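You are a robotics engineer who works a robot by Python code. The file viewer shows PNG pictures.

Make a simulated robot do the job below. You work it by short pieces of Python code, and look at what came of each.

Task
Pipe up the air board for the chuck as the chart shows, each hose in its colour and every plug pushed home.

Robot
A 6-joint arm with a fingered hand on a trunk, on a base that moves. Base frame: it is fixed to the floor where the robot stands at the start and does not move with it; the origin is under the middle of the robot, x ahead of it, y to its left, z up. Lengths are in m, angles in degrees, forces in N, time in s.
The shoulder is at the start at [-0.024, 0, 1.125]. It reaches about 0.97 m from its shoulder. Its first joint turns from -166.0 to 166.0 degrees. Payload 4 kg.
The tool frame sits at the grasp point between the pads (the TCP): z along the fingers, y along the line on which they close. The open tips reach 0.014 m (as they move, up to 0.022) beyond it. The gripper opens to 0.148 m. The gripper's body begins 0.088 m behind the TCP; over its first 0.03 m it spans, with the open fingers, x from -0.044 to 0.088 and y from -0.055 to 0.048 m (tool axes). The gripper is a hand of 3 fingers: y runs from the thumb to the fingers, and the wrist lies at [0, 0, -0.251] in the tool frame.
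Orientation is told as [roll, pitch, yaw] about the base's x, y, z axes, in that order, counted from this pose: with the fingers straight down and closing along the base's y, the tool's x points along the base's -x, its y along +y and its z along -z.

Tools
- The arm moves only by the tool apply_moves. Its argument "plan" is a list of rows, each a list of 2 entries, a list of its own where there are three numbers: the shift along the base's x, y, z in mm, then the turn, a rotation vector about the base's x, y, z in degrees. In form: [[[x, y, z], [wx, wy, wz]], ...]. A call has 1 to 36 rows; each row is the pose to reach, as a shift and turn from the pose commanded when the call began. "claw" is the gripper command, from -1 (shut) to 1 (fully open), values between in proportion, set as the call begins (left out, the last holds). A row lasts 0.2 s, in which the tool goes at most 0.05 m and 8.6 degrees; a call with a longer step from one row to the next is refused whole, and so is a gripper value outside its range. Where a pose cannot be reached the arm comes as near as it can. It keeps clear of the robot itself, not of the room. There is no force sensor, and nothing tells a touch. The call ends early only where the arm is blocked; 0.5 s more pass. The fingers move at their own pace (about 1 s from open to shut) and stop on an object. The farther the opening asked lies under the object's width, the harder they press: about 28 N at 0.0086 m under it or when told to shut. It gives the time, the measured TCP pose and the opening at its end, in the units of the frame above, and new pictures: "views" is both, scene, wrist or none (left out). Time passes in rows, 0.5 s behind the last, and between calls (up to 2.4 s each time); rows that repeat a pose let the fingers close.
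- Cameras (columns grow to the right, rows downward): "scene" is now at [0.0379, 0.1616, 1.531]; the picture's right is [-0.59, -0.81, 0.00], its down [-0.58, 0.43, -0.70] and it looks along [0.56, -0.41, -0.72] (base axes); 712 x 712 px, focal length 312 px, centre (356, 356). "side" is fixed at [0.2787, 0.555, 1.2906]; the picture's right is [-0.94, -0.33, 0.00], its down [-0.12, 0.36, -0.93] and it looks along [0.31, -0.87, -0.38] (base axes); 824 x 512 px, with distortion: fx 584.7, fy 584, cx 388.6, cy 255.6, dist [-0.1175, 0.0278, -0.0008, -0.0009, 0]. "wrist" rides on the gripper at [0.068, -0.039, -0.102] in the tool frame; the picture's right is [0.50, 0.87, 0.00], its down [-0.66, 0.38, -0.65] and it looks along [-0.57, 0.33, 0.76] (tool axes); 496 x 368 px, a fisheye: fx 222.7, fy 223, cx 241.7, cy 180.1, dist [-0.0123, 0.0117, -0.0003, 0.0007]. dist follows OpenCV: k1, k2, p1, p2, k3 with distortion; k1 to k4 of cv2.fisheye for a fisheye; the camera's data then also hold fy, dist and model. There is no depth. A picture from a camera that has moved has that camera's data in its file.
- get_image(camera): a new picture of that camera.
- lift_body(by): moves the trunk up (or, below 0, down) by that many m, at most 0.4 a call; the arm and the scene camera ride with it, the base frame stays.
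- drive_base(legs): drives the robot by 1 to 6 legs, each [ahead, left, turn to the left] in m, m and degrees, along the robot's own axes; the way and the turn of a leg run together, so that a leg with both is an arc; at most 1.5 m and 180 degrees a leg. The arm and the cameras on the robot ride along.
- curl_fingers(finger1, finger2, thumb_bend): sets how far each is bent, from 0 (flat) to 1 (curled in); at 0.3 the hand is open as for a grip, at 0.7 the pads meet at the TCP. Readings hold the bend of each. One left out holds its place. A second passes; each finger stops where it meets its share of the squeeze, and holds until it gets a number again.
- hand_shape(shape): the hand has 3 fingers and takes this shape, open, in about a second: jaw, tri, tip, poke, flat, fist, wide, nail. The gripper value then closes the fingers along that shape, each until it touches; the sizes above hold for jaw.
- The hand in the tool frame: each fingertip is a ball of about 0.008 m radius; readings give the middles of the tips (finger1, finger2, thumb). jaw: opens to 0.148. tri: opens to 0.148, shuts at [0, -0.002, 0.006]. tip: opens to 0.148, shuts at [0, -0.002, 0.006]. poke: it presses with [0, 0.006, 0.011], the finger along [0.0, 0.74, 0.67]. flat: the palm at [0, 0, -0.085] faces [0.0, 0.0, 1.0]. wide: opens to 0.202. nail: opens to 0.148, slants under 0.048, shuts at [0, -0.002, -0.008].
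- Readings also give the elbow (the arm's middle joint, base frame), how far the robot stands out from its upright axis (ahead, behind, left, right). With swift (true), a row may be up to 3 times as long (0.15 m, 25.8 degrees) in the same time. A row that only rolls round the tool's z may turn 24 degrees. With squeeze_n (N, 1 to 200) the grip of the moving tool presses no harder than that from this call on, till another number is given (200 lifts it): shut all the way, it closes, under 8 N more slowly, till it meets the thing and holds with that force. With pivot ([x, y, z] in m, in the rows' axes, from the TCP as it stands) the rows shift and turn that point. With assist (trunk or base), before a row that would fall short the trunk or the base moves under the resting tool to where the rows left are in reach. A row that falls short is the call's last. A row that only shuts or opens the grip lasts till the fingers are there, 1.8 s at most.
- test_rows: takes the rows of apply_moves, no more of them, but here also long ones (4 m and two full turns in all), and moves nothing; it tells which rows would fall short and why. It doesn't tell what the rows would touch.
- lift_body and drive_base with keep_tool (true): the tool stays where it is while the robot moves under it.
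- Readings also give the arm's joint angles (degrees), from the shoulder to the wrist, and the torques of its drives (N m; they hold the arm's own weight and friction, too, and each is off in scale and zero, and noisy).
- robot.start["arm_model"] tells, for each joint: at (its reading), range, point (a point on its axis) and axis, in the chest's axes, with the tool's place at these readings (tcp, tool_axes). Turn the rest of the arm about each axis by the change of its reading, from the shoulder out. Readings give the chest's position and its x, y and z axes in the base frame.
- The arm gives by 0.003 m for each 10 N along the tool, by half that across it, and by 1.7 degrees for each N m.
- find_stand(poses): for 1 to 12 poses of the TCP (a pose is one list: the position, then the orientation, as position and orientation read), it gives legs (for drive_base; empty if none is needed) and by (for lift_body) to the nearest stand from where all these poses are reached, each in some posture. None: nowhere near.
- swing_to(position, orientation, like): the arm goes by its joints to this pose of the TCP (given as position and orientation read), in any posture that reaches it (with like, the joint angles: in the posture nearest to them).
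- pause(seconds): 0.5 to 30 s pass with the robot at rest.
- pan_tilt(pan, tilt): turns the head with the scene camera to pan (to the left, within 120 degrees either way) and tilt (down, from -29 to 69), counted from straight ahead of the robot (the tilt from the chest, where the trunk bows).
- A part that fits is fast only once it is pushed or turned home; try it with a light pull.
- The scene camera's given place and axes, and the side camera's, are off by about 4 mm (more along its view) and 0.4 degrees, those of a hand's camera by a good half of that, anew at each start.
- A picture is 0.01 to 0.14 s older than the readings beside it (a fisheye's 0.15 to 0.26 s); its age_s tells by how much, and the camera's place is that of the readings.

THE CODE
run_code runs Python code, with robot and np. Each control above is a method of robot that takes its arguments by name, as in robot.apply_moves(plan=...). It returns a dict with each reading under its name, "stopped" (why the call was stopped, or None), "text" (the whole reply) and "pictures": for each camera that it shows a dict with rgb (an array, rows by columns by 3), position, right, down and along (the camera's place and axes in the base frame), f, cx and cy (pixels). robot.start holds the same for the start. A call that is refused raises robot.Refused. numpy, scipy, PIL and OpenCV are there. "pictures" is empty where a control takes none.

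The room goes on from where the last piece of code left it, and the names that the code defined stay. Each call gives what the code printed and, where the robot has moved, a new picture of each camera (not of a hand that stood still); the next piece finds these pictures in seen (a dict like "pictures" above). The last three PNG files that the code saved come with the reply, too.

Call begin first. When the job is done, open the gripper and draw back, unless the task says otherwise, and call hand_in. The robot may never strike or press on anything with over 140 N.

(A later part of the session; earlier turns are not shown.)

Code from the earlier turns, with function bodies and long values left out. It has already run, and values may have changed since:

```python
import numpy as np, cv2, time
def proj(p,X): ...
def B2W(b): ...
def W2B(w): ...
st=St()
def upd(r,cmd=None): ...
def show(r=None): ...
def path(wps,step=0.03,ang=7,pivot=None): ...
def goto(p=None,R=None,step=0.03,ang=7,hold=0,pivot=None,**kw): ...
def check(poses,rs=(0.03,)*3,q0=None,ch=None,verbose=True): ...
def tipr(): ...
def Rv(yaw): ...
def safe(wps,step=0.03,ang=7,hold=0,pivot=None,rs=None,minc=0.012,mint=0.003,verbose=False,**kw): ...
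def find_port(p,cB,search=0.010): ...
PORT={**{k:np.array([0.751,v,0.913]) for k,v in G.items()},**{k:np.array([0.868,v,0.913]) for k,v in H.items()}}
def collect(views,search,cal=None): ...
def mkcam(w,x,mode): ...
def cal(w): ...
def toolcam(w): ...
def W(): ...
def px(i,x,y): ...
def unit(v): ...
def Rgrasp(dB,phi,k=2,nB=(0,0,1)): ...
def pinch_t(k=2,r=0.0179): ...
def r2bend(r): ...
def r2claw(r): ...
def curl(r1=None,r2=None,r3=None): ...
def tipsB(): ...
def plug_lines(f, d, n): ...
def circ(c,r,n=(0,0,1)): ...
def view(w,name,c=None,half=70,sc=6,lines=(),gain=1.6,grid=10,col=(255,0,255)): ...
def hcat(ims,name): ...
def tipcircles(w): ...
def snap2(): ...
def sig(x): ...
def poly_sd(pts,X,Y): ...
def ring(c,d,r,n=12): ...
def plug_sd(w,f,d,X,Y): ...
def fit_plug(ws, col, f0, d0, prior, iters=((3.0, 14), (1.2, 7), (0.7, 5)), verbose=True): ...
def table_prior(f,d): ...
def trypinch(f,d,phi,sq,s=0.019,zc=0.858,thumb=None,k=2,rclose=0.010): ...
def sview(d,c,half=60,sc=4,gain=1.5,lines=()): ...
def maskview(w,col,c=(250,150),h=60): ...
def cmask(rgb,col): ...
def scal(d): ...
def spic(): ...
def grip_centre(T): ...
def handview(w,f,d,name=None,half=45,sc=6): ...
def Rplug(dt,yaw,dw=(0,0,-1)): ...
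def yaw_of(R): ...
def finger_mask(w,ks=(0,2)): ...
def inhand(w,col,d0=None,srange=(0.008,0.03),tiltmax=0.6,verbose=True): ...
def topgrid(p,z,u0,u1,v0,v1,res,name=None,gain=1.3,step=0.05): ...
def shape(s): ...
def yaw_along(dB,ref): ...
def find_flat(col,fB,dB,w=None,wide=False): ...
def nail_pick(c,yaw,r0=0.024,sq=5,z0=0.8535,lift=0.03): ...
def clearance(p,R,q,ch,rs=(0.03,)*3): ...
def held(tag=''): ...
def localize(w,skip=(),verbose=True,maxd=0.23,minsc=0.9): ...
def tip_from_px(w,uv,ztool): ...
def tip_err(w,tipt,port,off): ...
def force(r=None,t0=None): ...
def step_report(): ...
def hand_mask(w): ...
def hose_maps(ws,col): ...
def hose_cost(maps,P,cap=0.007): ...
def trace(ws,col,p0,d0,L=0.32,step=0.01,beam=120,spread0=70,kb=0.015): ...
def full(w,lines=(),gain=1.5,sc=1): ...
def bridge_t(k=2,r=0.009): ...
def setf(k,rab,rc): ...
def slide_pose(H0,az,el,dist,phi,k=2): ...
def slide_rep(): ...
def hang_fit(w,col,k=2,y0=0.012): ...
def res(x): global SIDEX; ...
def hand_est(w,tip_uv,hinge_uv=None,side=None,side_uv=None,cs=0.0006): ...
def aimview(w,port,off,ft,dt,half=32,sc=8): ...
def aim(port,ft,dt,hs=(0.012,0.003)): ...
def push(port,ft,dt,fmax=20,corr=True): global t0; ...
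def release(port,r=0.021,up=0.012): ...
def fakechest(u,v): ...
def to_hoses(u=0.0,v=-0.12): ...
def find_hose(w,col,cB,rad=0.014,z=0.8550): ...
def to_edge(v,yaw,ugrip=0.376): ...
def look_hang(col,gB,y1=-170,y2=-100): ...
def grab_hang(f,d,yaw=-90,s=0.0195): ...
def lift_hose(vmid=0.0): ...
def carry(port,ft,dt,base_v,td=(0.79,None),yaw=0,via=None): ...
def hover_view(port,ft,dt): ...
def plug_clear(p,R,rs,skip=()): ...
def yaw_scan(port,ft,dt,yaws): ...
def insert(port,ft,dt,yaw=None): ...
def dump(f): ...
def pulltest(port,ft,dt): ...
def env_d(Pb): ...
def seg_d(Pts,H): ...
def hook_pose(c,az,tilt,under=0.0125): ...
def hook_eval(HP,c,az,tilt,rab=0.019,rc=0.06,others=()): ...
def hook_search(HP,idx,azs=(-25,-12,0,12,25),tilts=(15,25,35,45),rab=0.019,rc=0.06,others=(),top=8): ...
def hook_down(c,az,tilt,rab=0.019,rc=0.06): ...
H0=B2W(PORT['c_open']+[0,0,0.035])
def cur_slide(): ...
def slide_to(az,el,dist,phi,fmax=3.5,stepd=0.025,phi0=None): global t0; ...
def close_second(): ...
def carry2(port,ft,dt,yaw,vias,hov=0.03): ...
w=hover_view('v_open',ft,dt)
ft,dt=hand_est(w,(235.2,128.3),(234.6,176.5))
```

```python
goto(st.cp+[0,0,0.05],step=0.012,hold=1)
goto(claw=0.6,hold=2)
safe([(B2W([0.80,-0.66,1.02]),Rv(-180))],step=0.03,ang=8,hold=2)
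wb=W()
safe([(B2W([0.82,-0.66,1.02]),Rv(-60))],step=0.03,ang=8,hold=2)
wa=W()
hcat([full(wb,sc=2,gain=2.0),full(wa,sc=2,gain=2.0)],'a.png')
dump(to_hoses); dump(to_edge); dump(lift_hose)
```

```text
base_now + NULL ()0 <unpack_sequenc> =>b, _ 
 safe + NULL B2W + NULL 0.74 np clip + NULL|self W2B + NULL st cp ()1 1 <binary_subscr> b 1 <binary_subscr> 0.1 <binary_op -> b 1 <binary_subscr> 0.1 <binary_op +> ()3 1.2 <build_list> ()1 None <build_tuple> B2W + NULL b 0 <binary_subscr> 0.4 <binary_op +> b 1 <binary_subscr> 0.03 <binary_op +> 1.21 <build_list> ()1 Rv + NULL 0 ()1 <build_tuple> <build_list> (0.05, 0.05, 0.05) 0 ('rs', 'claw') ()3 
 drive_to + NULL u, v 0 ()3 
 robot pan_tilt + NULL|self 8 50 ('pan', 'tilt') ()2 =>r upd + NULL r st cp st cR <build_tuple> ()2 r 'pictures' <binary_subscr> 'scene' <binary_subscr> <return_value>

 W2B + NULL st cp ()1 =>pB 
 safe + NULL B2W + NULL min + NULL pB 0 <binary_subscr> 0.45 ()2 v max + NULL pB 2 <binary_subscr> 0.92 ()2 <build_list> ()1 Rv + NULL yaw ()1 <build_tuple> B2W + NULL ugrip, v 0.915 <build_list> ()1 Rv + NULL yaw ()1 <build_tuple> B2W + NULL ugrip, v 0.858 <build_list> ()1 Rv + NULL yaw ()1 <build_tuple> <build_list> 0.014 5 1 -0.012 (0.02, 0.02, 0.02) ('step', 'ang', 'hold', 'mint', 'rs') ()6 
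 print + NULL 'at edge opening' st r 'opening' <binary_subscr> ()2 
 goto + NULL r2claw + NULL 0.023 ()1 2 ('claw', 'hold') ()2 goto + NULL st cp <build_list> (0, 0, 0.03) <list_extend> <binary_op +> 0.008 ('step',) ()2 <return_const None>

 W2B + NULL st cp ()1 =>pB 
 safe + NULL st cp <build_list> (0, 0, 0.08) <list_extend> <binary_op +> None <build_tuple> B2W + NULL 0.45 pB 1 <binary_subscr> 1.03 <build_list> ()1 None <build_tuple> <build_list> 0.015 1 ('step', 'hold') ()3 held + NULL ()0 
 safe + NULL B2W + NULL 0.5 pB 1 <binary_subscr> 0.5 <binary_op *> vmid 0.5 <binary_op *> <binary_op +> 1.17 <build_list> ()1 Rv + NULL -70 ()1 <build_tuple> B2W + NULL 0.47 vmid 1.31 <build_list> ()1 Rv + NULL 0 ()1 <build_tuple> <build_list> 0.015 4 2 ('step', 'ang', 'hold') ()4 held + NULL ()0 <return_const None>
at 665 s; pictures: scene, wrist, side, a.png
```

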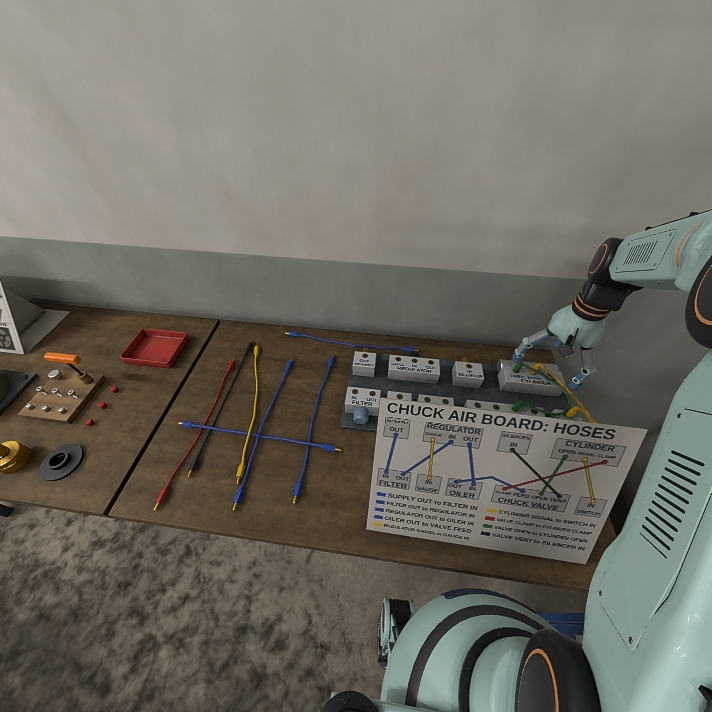

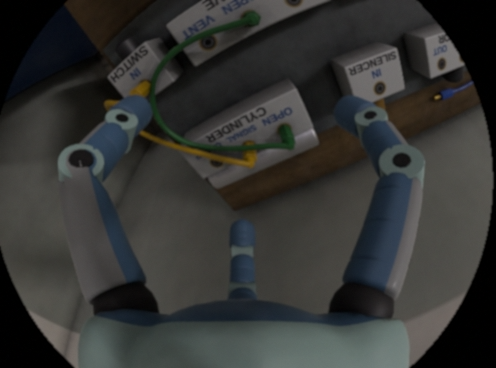

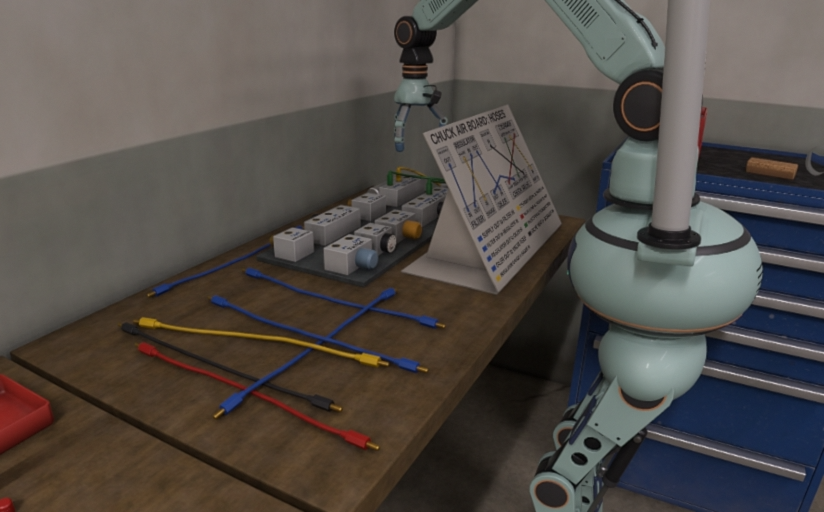

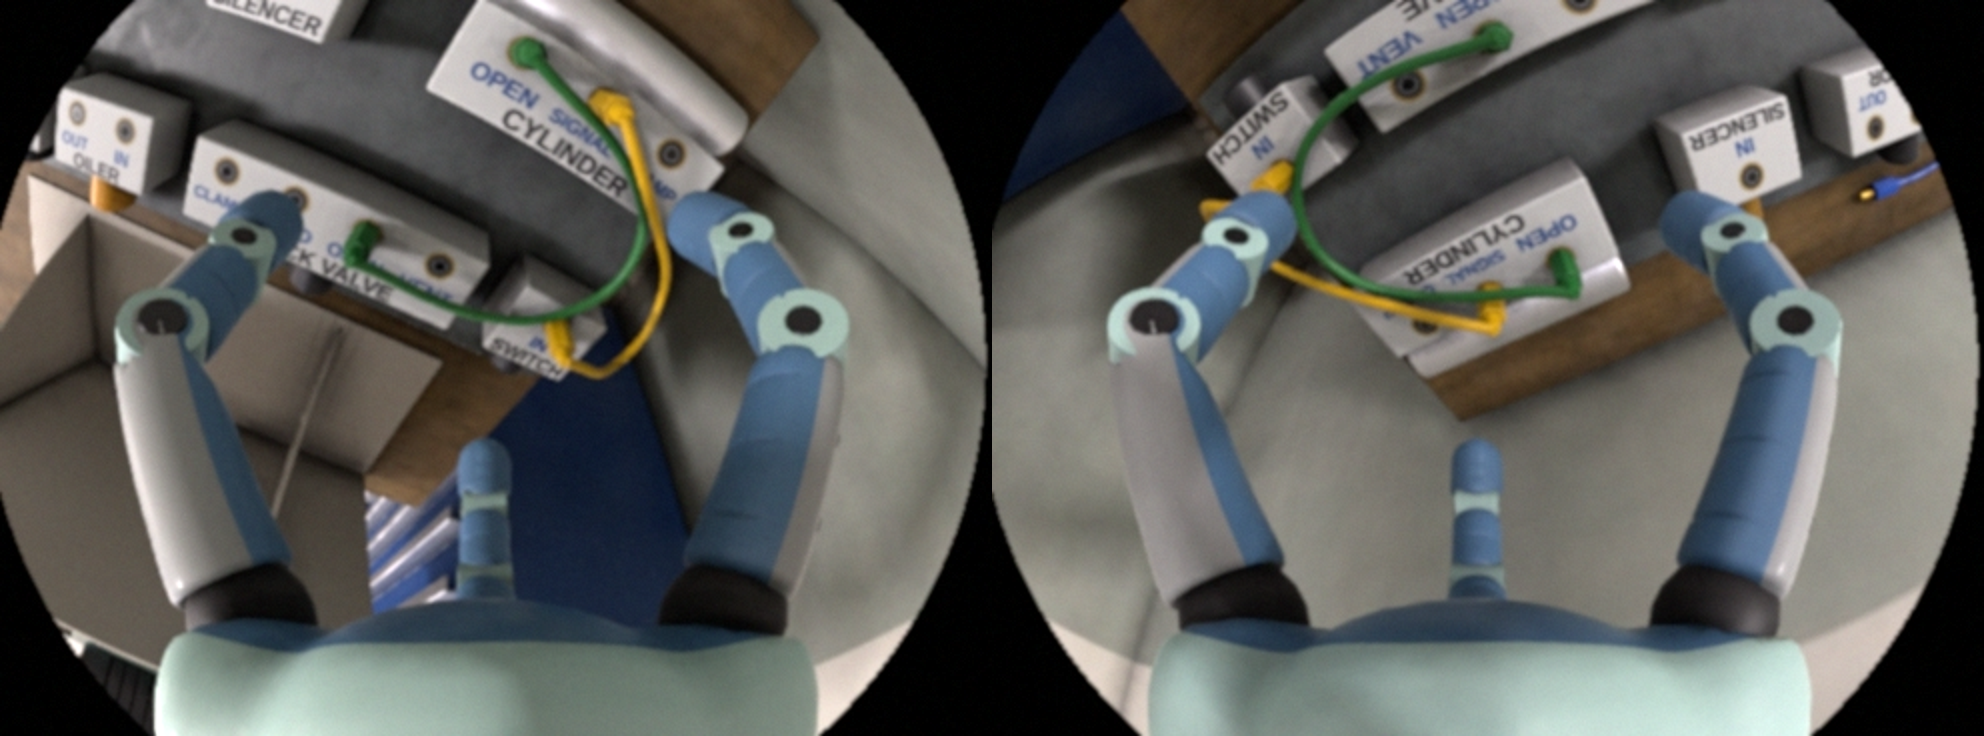

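```python
LOOPS={}
G1,c1,_=trace([wa,wb],'green',B2W(PORT['c_open']+[0,0,0.036]),B2W(unit(np.array([-0.2,-1,0.]))),L=0.31)
Y1,c2,_=trace([wa,wb],'yellow',B2W(PORT['c_sig']+[0,0,0.036]),B2W(unit(np.array([-0.3,-1,-0.1]))),L=0.14)
print(W2B(G1).round(3)[::2].tolist(),np.round(c1,1)[::2]); print(W2B(Y1).round(3).tolist(),np.round(c2,1))
LOOPS['green']=G1; LOOPS['yellow1']=Y1
hcat([full(wb,[G1,Y1],gain=2.0),full(wa,[G1,Y1],gain=2.0)],'a.png')
sp=to_hoses()
topgrid(sp,0.855,0.40,1.02,-0.30,0.30,0.0008,gain=1.4).save('b.png')
```

```text
[[0.873, -0.636, 0.942], [0.868, -0.653, 0.934], [0.863, -0.672, 0.929], [0.858, -0.691, 0.924], [0.85, -0.708, 0.919], [0.84, -0.725, 0.916], [0.827, -0.739, 0.91], [0.815, -0.75, 0.899], [0.805, -0.76, 0.885], [0.801, -0.77, 0.868], [0.802, -0.78, 0.851], [0.803, -0.789, 0.833], [0.805, -0.798, 0.815], [0.805, -0.807, 0.797], [0.804, -0.814, 0.779], [0.803, -0.822, 0.76]] [ 1.8  3.4  8.4  5.6 10.  11.7  1.7  0.7  0.2  0.   0.   0.   0.4  4.3  4.   4. ]
[[0.873, -0.68, 0.942], [0.867, -0.687, 0.939], [0.862, -0.695, 0.936], [0.857, -0.704, 0.934], [0.852, -0.712, 0.93], [0.847, -0.72, 0.927], [0.842, -0.728, 0.923], [0.837, -0.735, 0.919], [0.833, -0.743, 0.915], [0.828, -0.751, 0.91], [0.824, -0.759, 0.906], [0.82, -0.766, 0.9], [0.817, -0.773, 0.894], [0.813, -0.781, 0.888], [0.809, -0.787, 0.882]] [0.9 2.1 1.3 2.2 2.4 1.5 2.4 4.5 5.2 4.3 2.4 2.8 1.6 1.2 1.2]
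base (array([ 0.0056, -0.106 ]), 0.0) None chest [-0.0333 -0.1084  1.17  ] [0.472, 0.26, 0.335, 0.26]
at 674 s; pictures: scene, wrist, side, a.png, b.png
```

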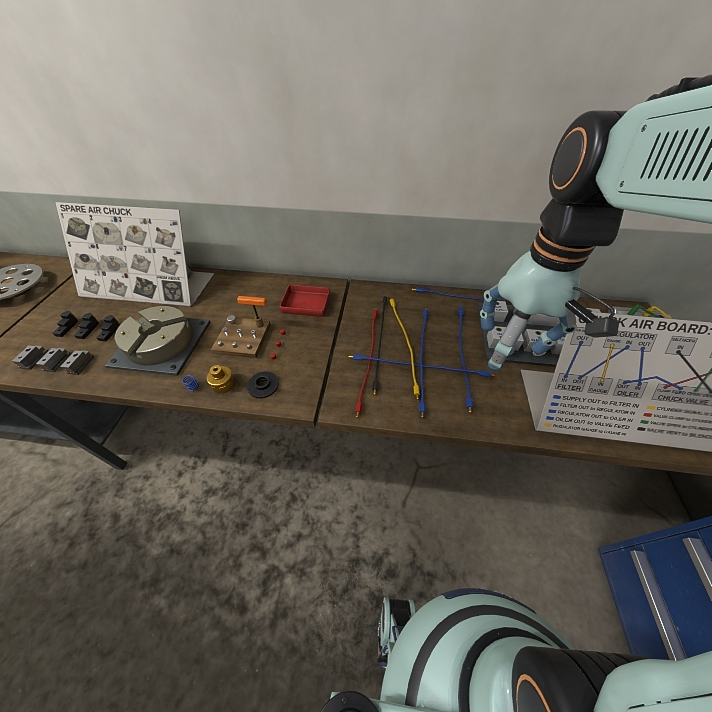

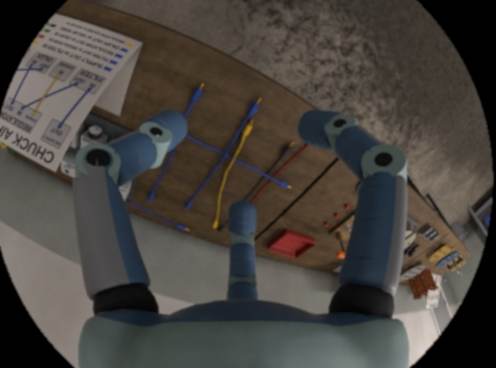

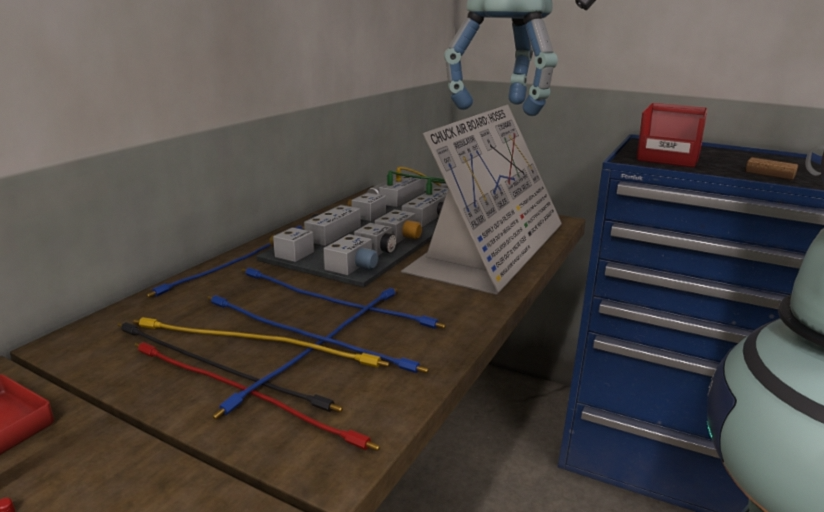

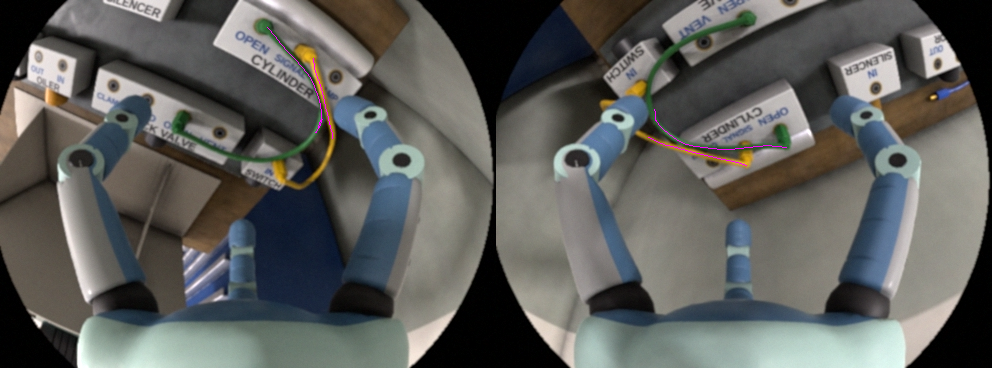

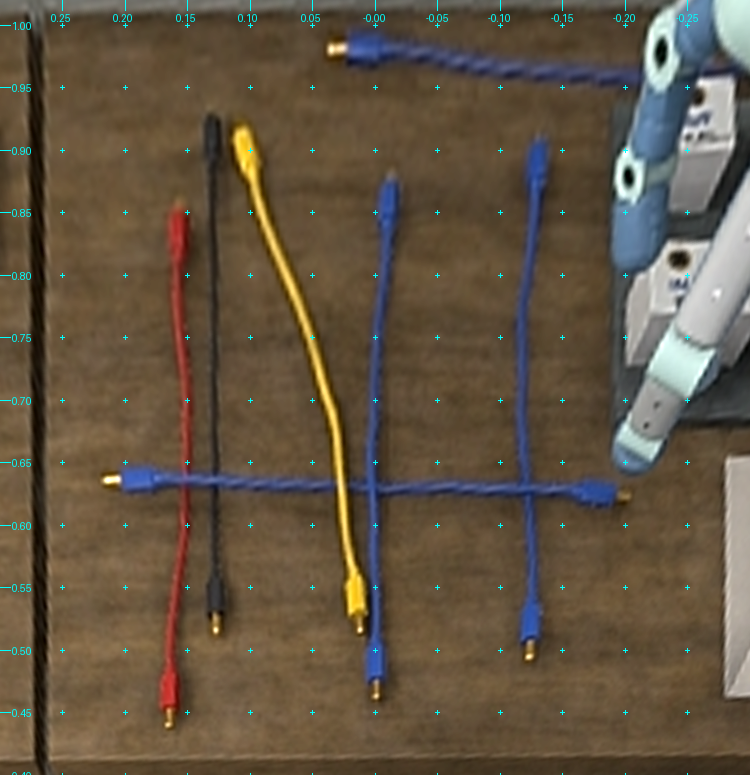

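```python
safe([(B2W([0.48,0.10,1.10]),Rv(-100)),(B2W([0.50,0.158,0.93]),Rv(-180)),(B2W([0.50,0.158,0.895]),Rv(-180))],ang=8,hold=1,rs=[0.05]*3)
shape('nail'); goto(claw=0.2,hold=3)
w=W()
out=find_flat('red',(0.452,0.160),(-1,0.05),w); f,d=out[0],out[1]
hc,hd=find_hose(w,'red',W2B(f-d*0.052))
print(W2B(f),W2B(d),W2B(hc),W2B(hd),yaw_along(W2B(hd),-190))
hcat([st.pv,full(w,[circ(hc,0.004)])],'a.png')
```

```text
flat plug [0.4517 0.1583 0.8566] [-0.9995  0.0314  0.002 ] e 0.09
hose [0.5035 0.1571 0.855 ] [-0.9999  0.0104  0.    ] width 6.9
[0.4517 0.1583 0.8566] [-0.9995  0.0314  0.002 ] [0.5035 0.1571 0.855 ] [-0.9999  0.0104  0.    ] -180.59450973462359
at 684 s; pictures: scene, wrist, side, a.png
```

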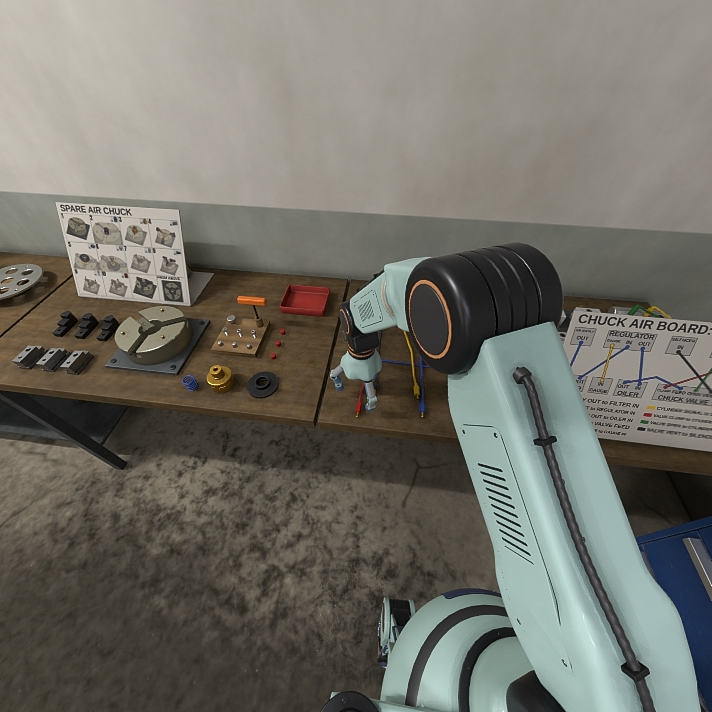

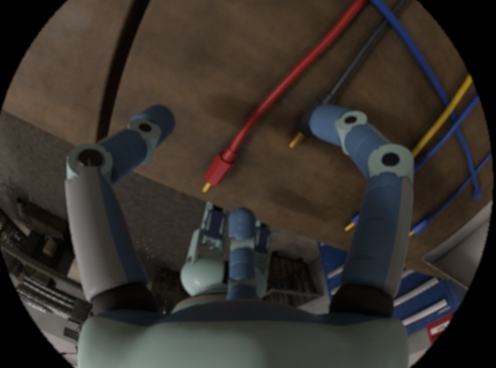

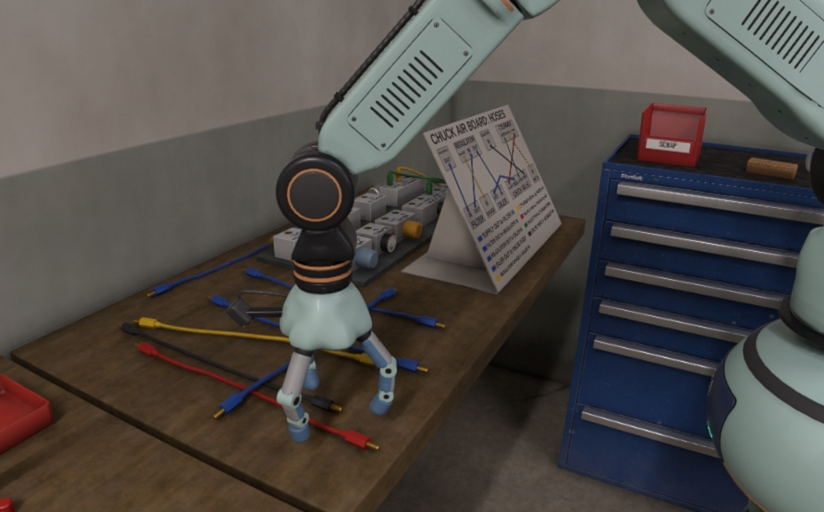

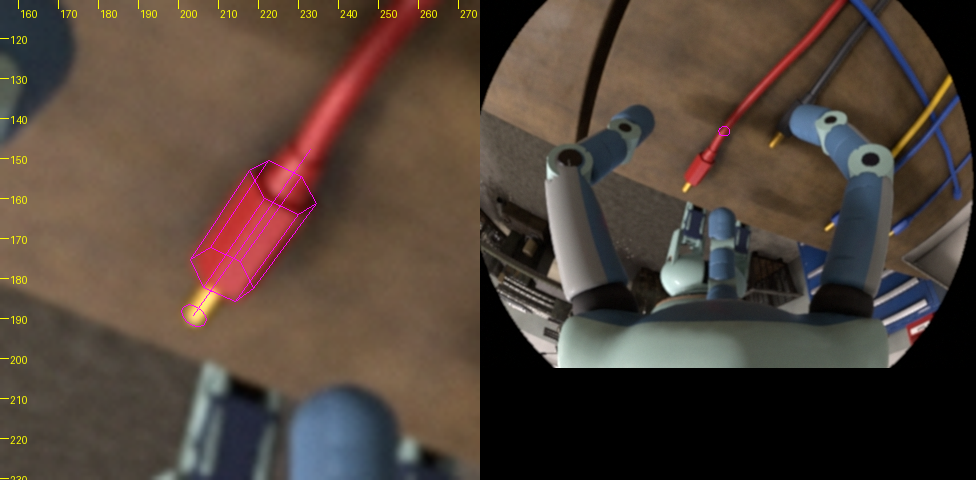

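```python
yw=yaw_along(W2B(hd),-190)
nail_pick(hc,yw,r0=0.022,z0=0.854,lift=0.06); show()
dump(look_hang); dump(grab_hang)
```

```text
down dz -3.0 [0.8589 0.8586 0.8587] [ 0.14 -0.4   0.15  0.11  0.11  0.01 -0.05]
shut [[0.0056, 0.0052, -0.0081], [-0.0061, 0.0038, -0.008], [-0.0001, -0.012, -0.0068]] 0.0018
lift [[0.0056, 0.0052, -0.0081], [-0.0061, 0.0038, -0.008], [-0.0001, -0.012, -0.0068]] 0.0017
t 690.0 B [0.5037 0.1521 0.9122] ori [0.1, -0.1, 169.6] open 0.0017 bend [0.75, 0.75, 0.62] q [-27.4, 44.9, 0.0, 88.1, -2.6, 43.6, 119.5] stop None

 <make_cell dn> 
 shape + NULL 'jaw' ()1 <build_list> =>ws 
 y1, y2 <build_tuple> <get_iter> <for_iter to L2> =>y 
 safe + NULL B2W + NULL gB 0 <binary_subscr> 0.008 <binary_op +> gB 1 <binary_subscr> 0.885 <build_list> ()1 Rv + NULL y ()1 <build_tuple> <build_list> 3 (0.082, 0.082, 0.082) ('hold', 'rs') ()3 ws append + NULL|self W + NULL ()0 ()1 <jump_backward to L1> 
 <end_for> 
 B2W + NULL gB ()1 =>g None =>best, ws <get_iter> w <swap> <build_list> <swap> <get_iter> <for_iter to L4> =>w cmask + NULL w 'rgb' <binary_subscr> col ()2 0 <binary_subscr> <list_append> <jump_backward to L3> <end_for> =>M =>w M <get_iter> m <swap> <build_list> <swap> <get_iter> <for_iter to L6> =>m cv2 GaussianBlur + NULL|self m astype + NULL|self np float32 ()1 (0, 0) 3 ()3 <list_append> <jump_backward to L5> <end_for> =>M =>m 
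 np stack + NULL|self np meshgrid + NULL|self np arange + NULL|self -0.03 0.031 0.002 ()3 np arange + NULL|self -0.05 0.051 0.002 ()3 np arange + NULL|self -0.03 0.031 0.003 ()3 'ij' ('indexing',) ()4 -1 ()2 reshape + NULL|self -1 3 ()2 =>G, g B2W + NULL G ()1 <binary_op +> =>P 0 =>sc 
 zip + NULL ws, M ()2 <get_iter> <for_iter to L10> <unpack_sequenc> =>w, m 
 ((0.004, 1), (0.013, 1), (0.022, 1), (-0.02, -0.7)) <get_iter> <for_iter to L9> <unpack_sequenc> =>dz, wt 
 np clip + NULL|self proj + NULL w, P 0 0 dz <build_list> <binary_op +> ()2 0 495 367 <build_list> ()3 =>q sc, wt ndi map_coordinates + NULL|self m q None None <build_slice> 1 <build_tuple> <binary_subscr> q None None <build_slice> 0 <build_tuple> <binary_subscr> <build_list> 1 ('order',) ()3 <binary_op *> <binary_op +> =>sc <jump_backward to L8> 
 <end_for> <jump_backward to L7> 
 <end_for> 
 P np argmax + NULL|self sc ()1 <binary_subscr> =>f0 np array + NULL|self <build_list> (0, 0, -1.0) <list_extend> ()1 =>dn 
 fit_plug + NULL ws, col f0 dn dn <build_tuple> <code object <lambda> at 0x7f08f752b4b0, file "<string>", line 11> <make_function> <set_function_a closure> ((2.0, 10), (1.0, 7), (0.7, 5)) ('iters',) ()6 <unpack_sequenc> =>f =>d =>e print + NULL 'hang' W2B + NULL f ()1 W2B + NULL d ()1 'e %.2f' e <binary_op %> ()4 
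 plug_lines + NULL f d B2W + NULL <build_list> (1, 0, 0) <list_extend> ()1 ()3 =>L ws st =>hv col st =>col 
 ws <get_iter> w <swap> <build_list> <swap> <get_iter> <for_iter to L12> =>w view + NULL w None proj + NULL w f ()2 50 4 L 2.0 ('c', 'half', 'sc', 'lines', 'gain') ()7 <list_append> <jump_backward to L11> <end_for> <swap> =>w sview + NULL spic + NULL ()0 f 50 4 L ('lines',) ()5 <build_list> <binary_op +> st =>ims hcat + NULL st ims 'a.png' ()2 f d <build_tuple> <return_value> 
 <swap> 
 <swap> =>w <reraise> 
 <swap> 
 <swap> =>m <reraise> 
 <swap> 
 <swap> =>w <reraise>

 <make_cell dn> 
 f, d s <binary_op *> <binary_op -> =>c Rv + NULL yaw ()1 =>R, c R <build_list> (0, 0, 0.006) <list_extend> <binary_op @> <binary_op -> =>p 
 safe + NULL p <build_list> (0, 0, 0.06) <list_extend> <binary_op +> R <build_tuple> <build_list> r2claw + NULL 0.023 ()1 2 (0.023, 0.023, 0.023) 8 ('claw', 'hold', 'rs', 'squeeze_n') ()5 
 safe + NULL p, R <build_tuple> <build_list> 0.008 1 (0.023, 0.023, 0.023) ('step', 'hold', 'rs') ()4 W + NULL ()0 =>w0 np array + NULL|self <build_list> (0, 0, -1.0) <list_extend> ()1 =>dn 
 1.5 w0 'wt' =>_SUBSCR fit_plug + NULL st hv w0 <build_list> <binary_op +> st col f, d dn <build_tuple> <code object <lambda> at 0x7f08f752bc90, file "<string>", line 18> <make_function> <set_function_a closure> ((1.5, 10), (0.7, 5)) ('iters',) ()6 <unpack_sequenc> =>f, d =>e print + NULL 'refit' W2B + NULL f ()1 W2B + NULL d ()1 'e %.2f' e <binary_op %> ()4 
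 f, d s <binary_op *> <binary_op -> =>c, c w0 'tp' <binary_subscr> w0 'tR' <binary_subscr> <build_list> (0, 0, 0.006) <list_extend> <binary_op @> <binary_op +> <binary_op -> =>dp print + NULL 'corr' W2B + NULL dp ()1 1000 <binary_op *> round + NULL|self 1 ()1 ()2 safe + NULL st cp dp <binary_op +> R <build_tuple> <build_list> 0.004 1 (0.023, 0.023, 0.023) ('step', 'hold', 'rs') ()4 W + NULL ()0 =>w0 
 goto + NULL -1 8 4 ('claw', 'squeeze_n', 'hold') ()3 held + NULL ()0 goto + NULL 25 2 ('squeeze_n', 'hold') ()2 held + NULL ()0 W + NULL ()0 =>w 
 hcat + NULL view + NULL w0 None (242, 152) 45 5 2 ('c', 'half', 'sc', 'gain') ()6 view + NULL w None (242, 156) 32 10 2 5 ('c', 'half', 'sc', 'gain', 'grid') ()7 sview + NULL spic + NULL ()0 st p 45 5 ()4 <build_list> 'a.png' ()2 w <return_value>
at 690 s; pictures: scene, wrist, side
```

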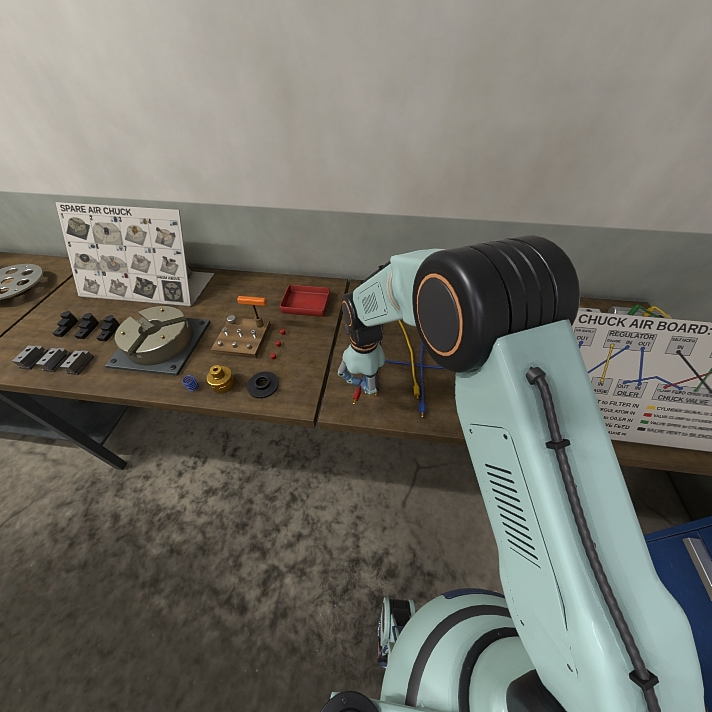

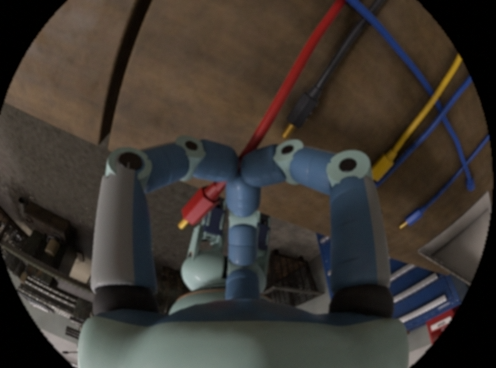

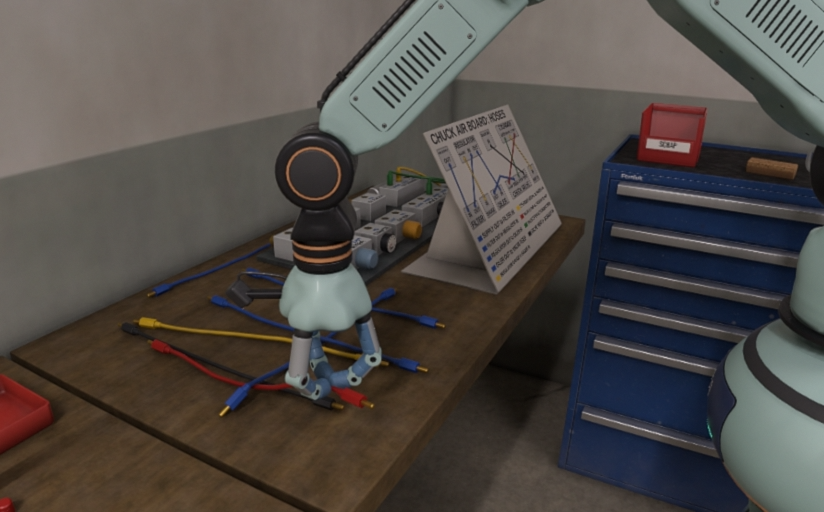

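```python
to_edge(0.157,-180)
f,d=look_hang('red',[0.362,0.157,0.80],y1=-170,y2=-100)
```

```text
at edge opening 0.0017
hang [0.339  0.1517 0.7877] [-0.298  -0.2369 -0.9247] e 0.33
at 703 s; pictures: scene, wrist, side, a.png
```

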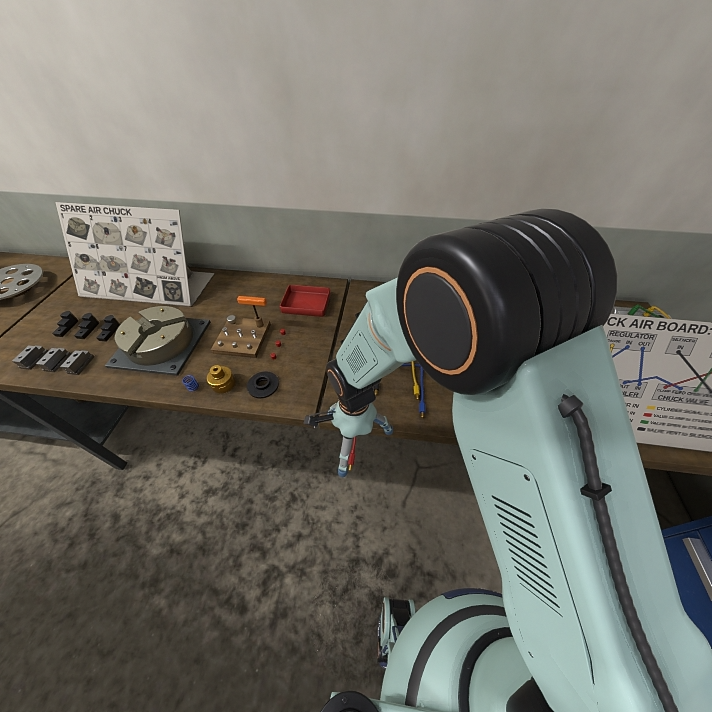

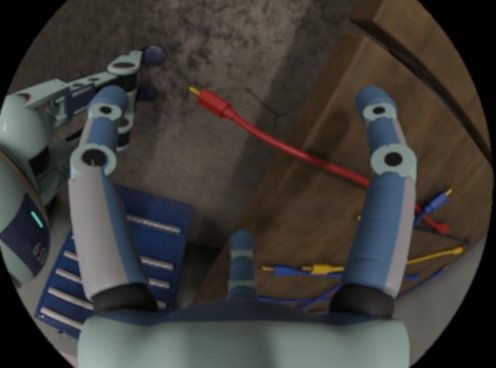

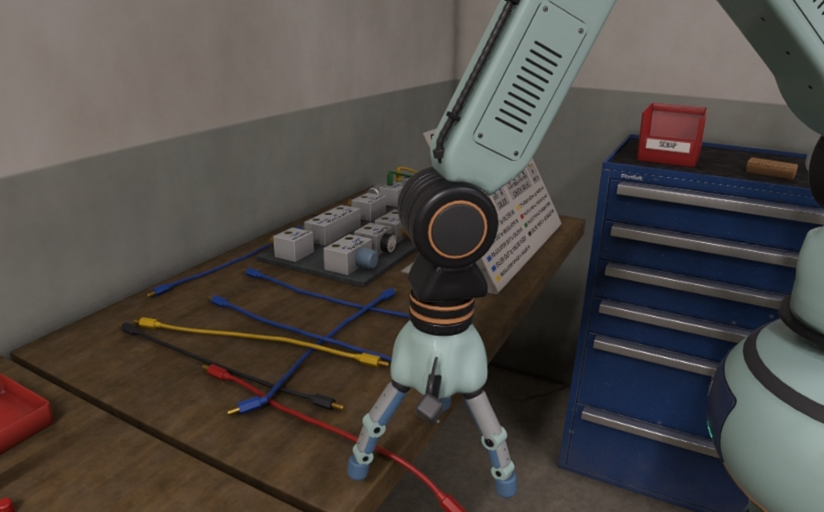

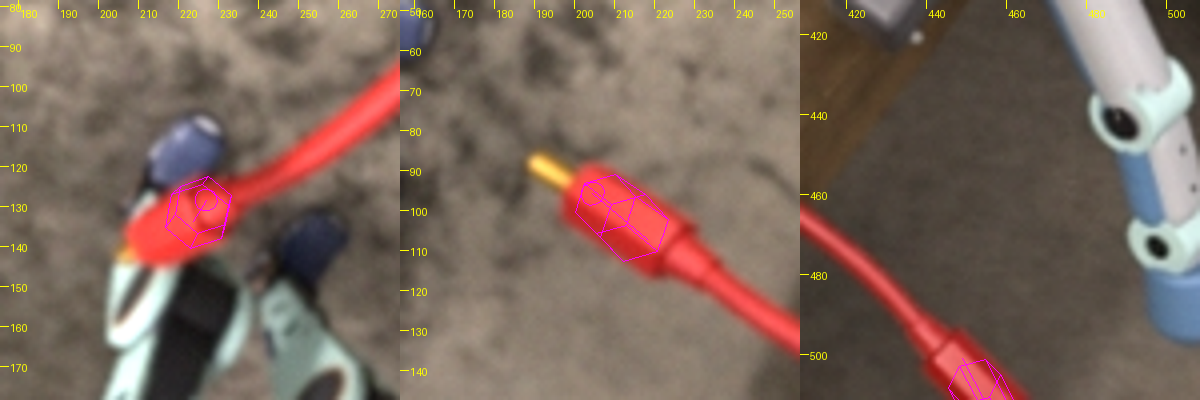

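```python
dump(fit_plug)
ws=st.hv
f0=B2W([0.328,0.153,0.79]); d0=B2W(unit(np.array([-0.7,0,-0.7])))
f,d,e=fit_plug(ws,'red',f0,d0,lambda f,d:np.zeros(1),iters=((3,14),(1.5,10),(1.0,7),(0.7,5)))
print(W2B(f),W2B(d),e)
L=plug_lines(f,d,B2W([0,1,0]))
hcat([view(w,None,c=proj(w,f),half=50,sc=5,lines=L,gain=1.5) for w in ws]+[sview(spic(),f,50,5,lines=L)],'a.png')
```

```text
<make_cell col> <make_cell prior> <make_cell a> <make_cell b_> <make_cell d> <make_cell data> <make_cell f> <make_cell fm> <make_cell res> <make_cell sg> <make_cell un> 
 np array + NULL|self f0 float ()2 =>f unit + NULL d0 ()1 =>d ws <get_iter> w <swap> <build_list> <swap> <get_iter> <for_iter to L4> =>w cmask + NULL w 'rgb' <binary_subscr> col ()2 'tips' w <contains_op> <pop_jump_if_fa to L2> finger_mask + NULL w ()1 <jump_forward to L3> np zeros + NULL|self w 'rgb' <binary_subscr> shape None 2 <binary_slice> bool ()2 <build_tuple> <list_append> <jump_backward to L1> <end_for> =>M =>w 
 iters <get_iter> <extended_arg> <for_iter to L10> <unpack_sequenc> =>sg =>band 
 <build_list> =>data 
 zip + NULL ws, M ()2 <get_iter> <extended_arg> <for_iter to L7> <unpack_sequenc> =>w <unpack_sequenc> <unpack_sequenc> =>m, br =>fm 
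 proj + NULL w np array + NULL|self f d 0.016 <binary_op *> <binary_op +> f d 0.04 <binary_op *> <binary_op -> <build_list> ()1 ()2 =>q, m shape <unpack_sequenc> =>H, Wd 
 np clip + NULL|self q min + NULL|self 0 ()1 35 <binary_op -> 0 Wd, H <build_list> ()3 astype + NULL|self int ()1 <unpack_sequenc> =>x0 =>y0 np clip + NULL|self q max + NULL|self 0 ()1 35 <binary_op +> 0 Wd, H <build_list> ()3 astype + NULL|self int ()1 <unpack_sequenc> =>x1 =>y1 
 np meshgrid + NULL|self np arange + NULL|self x0 x1 ()2 np arange + NULL|self y0 y1 ()2 ()2 <unpack_sequenc> =>X =>Y plug_sd + NULL w f d X Y ()5 <unpack_sequenc> =>b =>p_ 
 q 0 <binary_subscr> q 1 <binary_subscr> <binary_op -> =>ax np minimum + NULL|self b p_ ()2 band <compare_op <> fm y0 y1 <build_slice> x0 x1 <build_slice> <build_tuple> <binary_subscr> <unary_invert> <binary_op &> X q 1 <binary_subscr> 0 <binary_subscr> <binary_op -> ax 0 <binary_subscr> <binary_op *> Y q 1 <binary_subscr> 1 <binary_subscr> <binary_op -> ax 1 <binary_subscr> <binary_op *> <binary_op +> 0 <compare_op >> <binary_op &> =>sel 
 fm sg <build_tuple> <code object <lambda> at 0x7f09083adc50, file "<string>", line 11> <make_function> <set_function_a closure> =>bl 
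 data append + NULL|self w X sel <binary_subscr> Y sel <binary_subscr> bl m astype + NULL|self np float32 ()1 ()1 y0 y1 <build_slice> x0 x1 <build_slice> <build_tuple> <binary_subscr> sel <binary_subscr> bl br astype + NULL|self np float32 ()1 ()1 y0 y1 <build_slice> x0 x1 <build_slice> <build_tuple> <binary_subscr> sel <binary_subscr> <build_tuple> ()1 <extended_arg> <jump_backward to L6> 
 <end_for> 
 unit + NULL abs + NULL d 2 <binary_subscr> ()1 0.8 <compare_op bool(<)> <pop_jump_if_fa to L8> np cross + NULL|self d <build_list> (0.13, 0.21, 0.97) <list_extend> ()2 <jump_forward to L9> np cross + NULL|self d <build_list> (0.97, 0.21, 0.13) <list_extend> ()2 ()1 =>a np cross + NULL|self d a ()2 =>b_ 
 a b_ d f <build_tuple> <code object un at 0x7f08f753cae0, file "<string>", line 14> <make_function> <set_function_a closure> =>un 
 col data prior sg un <build_tuple> <code object res at 0x5583a66f57a0, file "<string>", line 15> <make_function> <set_function_a closure> =>res 
 least_squares + NULL res np zeros + NULL|self 5 ()1 None 1 15 'trf' res <build_tuple> <code object <lambda> at 0x7f08f7e10d30, file "<string>", line 25> <make_function> <set_function_a closure> ('diff_step', 'x_scale', 'max_nfev', 'method', 'jac') ()7 =>s_ 
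 un s_ x ()1 <unpack_sequenc> =>f =>d <extended_arg> <jump_backward to L5> 
 <end_for> 
 f d float + NULL np sqrt + NULL|self np mean + NULL|self s_ fun 2 <binary_op **> ()1 ()1 ()1 <build_tuple> <return_value> 
 <swap> 
 <swap> =>w <reraise>
[0.3338 0.1604 0.8068] [-0.8192  0.0314 -0.5726] 0.09691954463930735
at 703 s; pictures: a.png
```

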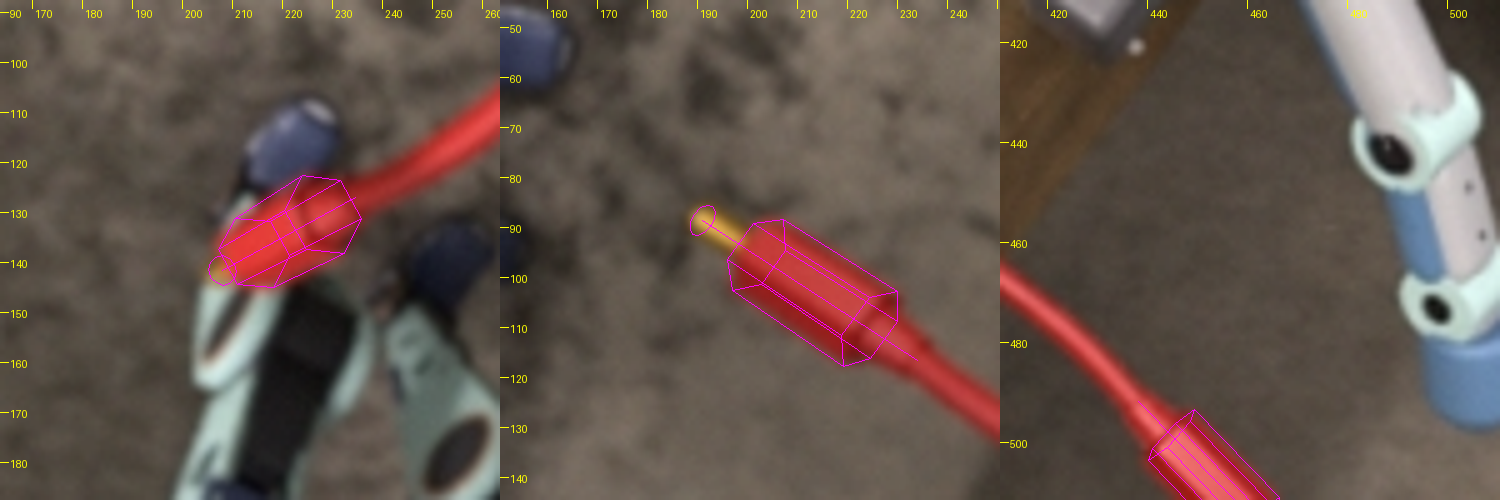

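```python
c=f-d*0.006
safe([(B2W([W2B(c)[0],W2B(c)[1],0.87]),Rv(-100))],hold=3,claw=-1,squeeze_n=5,rs=[0.08]*3)
goto(hold=3)
ims=[]
for z in (0.83,0.815,0.80):
    safe([(B2W([W2B(c)[0],W2B(c)[1],z]),Rv(-100))],step=0.005,hold=1)
    ims.append(sview(spic(),c+[0,0,0.02],50,4))
safe([(B2W([W2B(c)[0],W2B(c)[1],0.885]),Rv(-100))],step=0.01,hold=1)
goto(claw=1,hold=6)
ims.append(sview(spic(),c+[0,0,0.02],50,4))
hcat(ims,'a.png')
```

```text
at 716 s; pictures: scene, wrist, side, a.png
```

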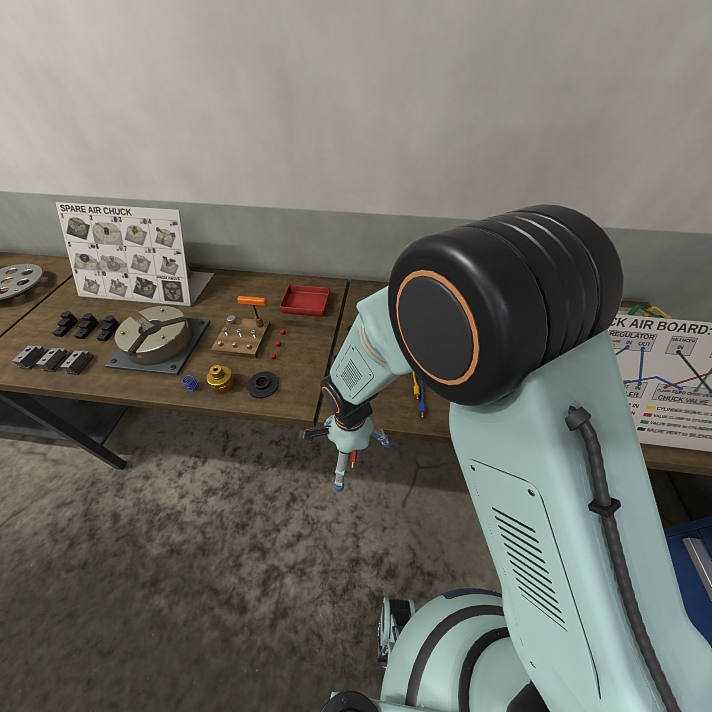

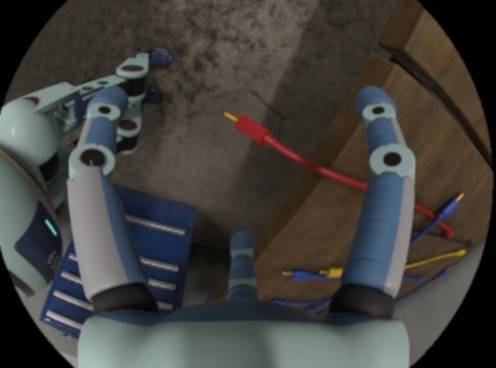

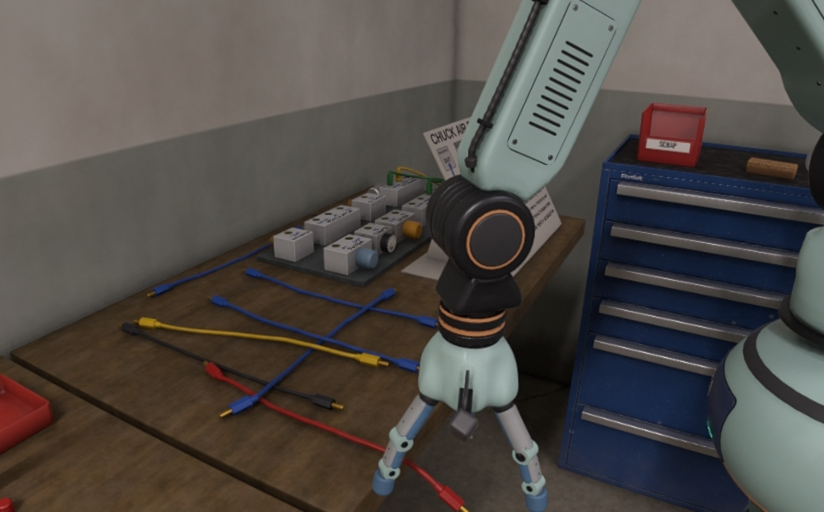

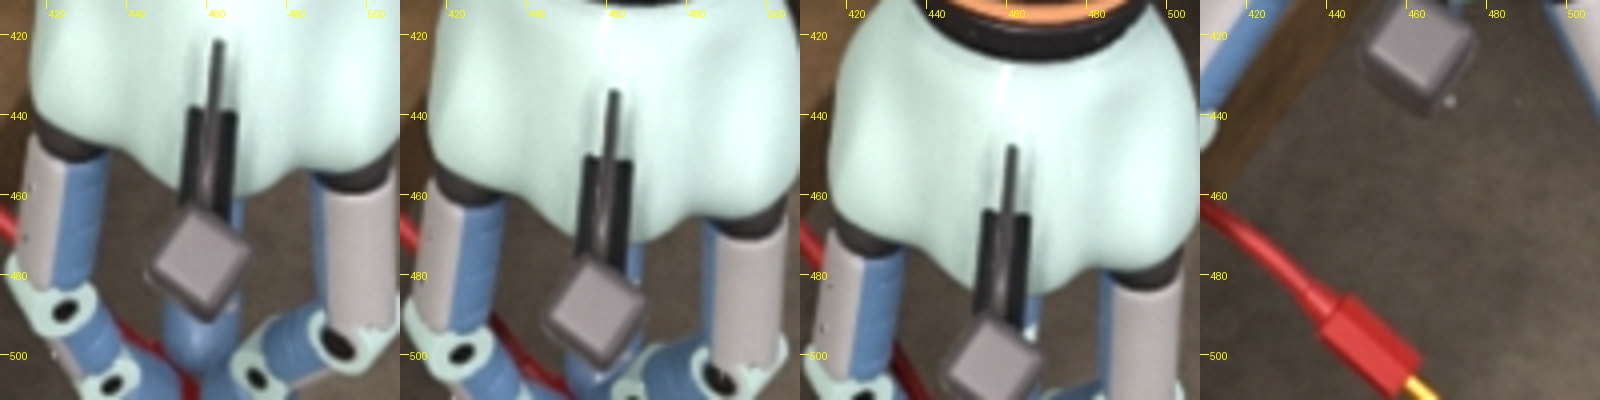

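```python
def refit_free(col,f0,d0,ys=(-100,-170),uv=None,z=0.885):
    ws=[]
    uv=uv if uv is not None else (W2B(f0)[0]+0.025,W2B(f0)[1])
    for y in ys:
        safe([(B2W([uv[0],uv[1],z]),Rv(y))],hold=3,rs=[0.082]*3); ws.append(W())
    best=None
    for dz in (0,0.008,-0.008):
        r_=fit_plug(ws,col,f0+[0,0,dz],d0,lambda f,d:np.zeros(1),iters=((3,14),(1.5,10),(1.0,7),(0.7,5)))
        if best is None or r_[2]<best[2]: best=r_
        if best[2]<0.13: break
    f,d,e=best
    print('plug',W2B(f),W2B(d),e); st.hv=ws; st.col=col
    L=plug_lines(f,d,B2W([0,1,0]))
    hcat([view(w,None,c=proj(w,f),half=50,sc=5,lines=L,gain=1.5) for w in ws]+[sview(spic(),f,50,5,lines=L)],'a.png')
    return f,d
f,d=refit_free('red',f+[0,0,0.006],d,ys=(-170,-100))
def Rtilt(d,tilt):
    dB=W2B(d); h=unit(dB*[1,1,0])
    return Rgrasp(h,tilt,2)
for tilt in (35,40,45,50,55):
    R=Rtilt(d,tilt); p=f-d*0.0195-R@[0,0,0.006]
    print(tilt,end=' '); check([(p,R)],[0.023]*3)
```

```text
plug [0.3385 0.1543 0.816 ] [-0.8388 -0.0018 -0.5444] 0.12780516650590484
35 ikerr 0.0000 dq 40 marg 50 {'chart': 0.368, 'table': 0.009, 'blocks': 0.365, 'wall': 0.523, 'mast': 0.105, 'dome': 0.291} qend [-27.  59.   0.  84.  15.  65.  17.]
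40 ikerr 0.0000 dq 47 marg 43 {'chart': 0.361, 'table': 0.006, 'blocks': 0.353, 'wall': 0.505, 'mast': 0.105, 'dome': 0.294} qend [-27.  62.   0.  79.  16.  72.  17.]
45 ikerr 0.0001 dq 53 marg 36 {'chart': 0.355, 'table': 0.001, 'blocks': 0.343, 'wall': 0.489, 'mast': 0.106, 'dome': 0.297} qend [-26.  66.   0.  74.  17.  79.  16.]
50 ikerr 0.0000 dq 60 marg 30 {'chart': 0.348, 'table': -0.005, 'blocks': 0.333, 'wall': 0.474, 'mast': 0.106, 'dome': 0.299} qend [-25.  70.   0.  68.  18.  85.  16.]
55 ikerr 0.0000 dq 67 marg 23 {'chart': 0.342, 'table': -0.011, 'blocks': 0.325, 'wall': 0.46, 'mast': 0.107, 'dome': 0.301} qend [-25.  74.   0.  62.  19.  92.  17.]
at 722 s; pictures: scene, wrist, side, a.png
```

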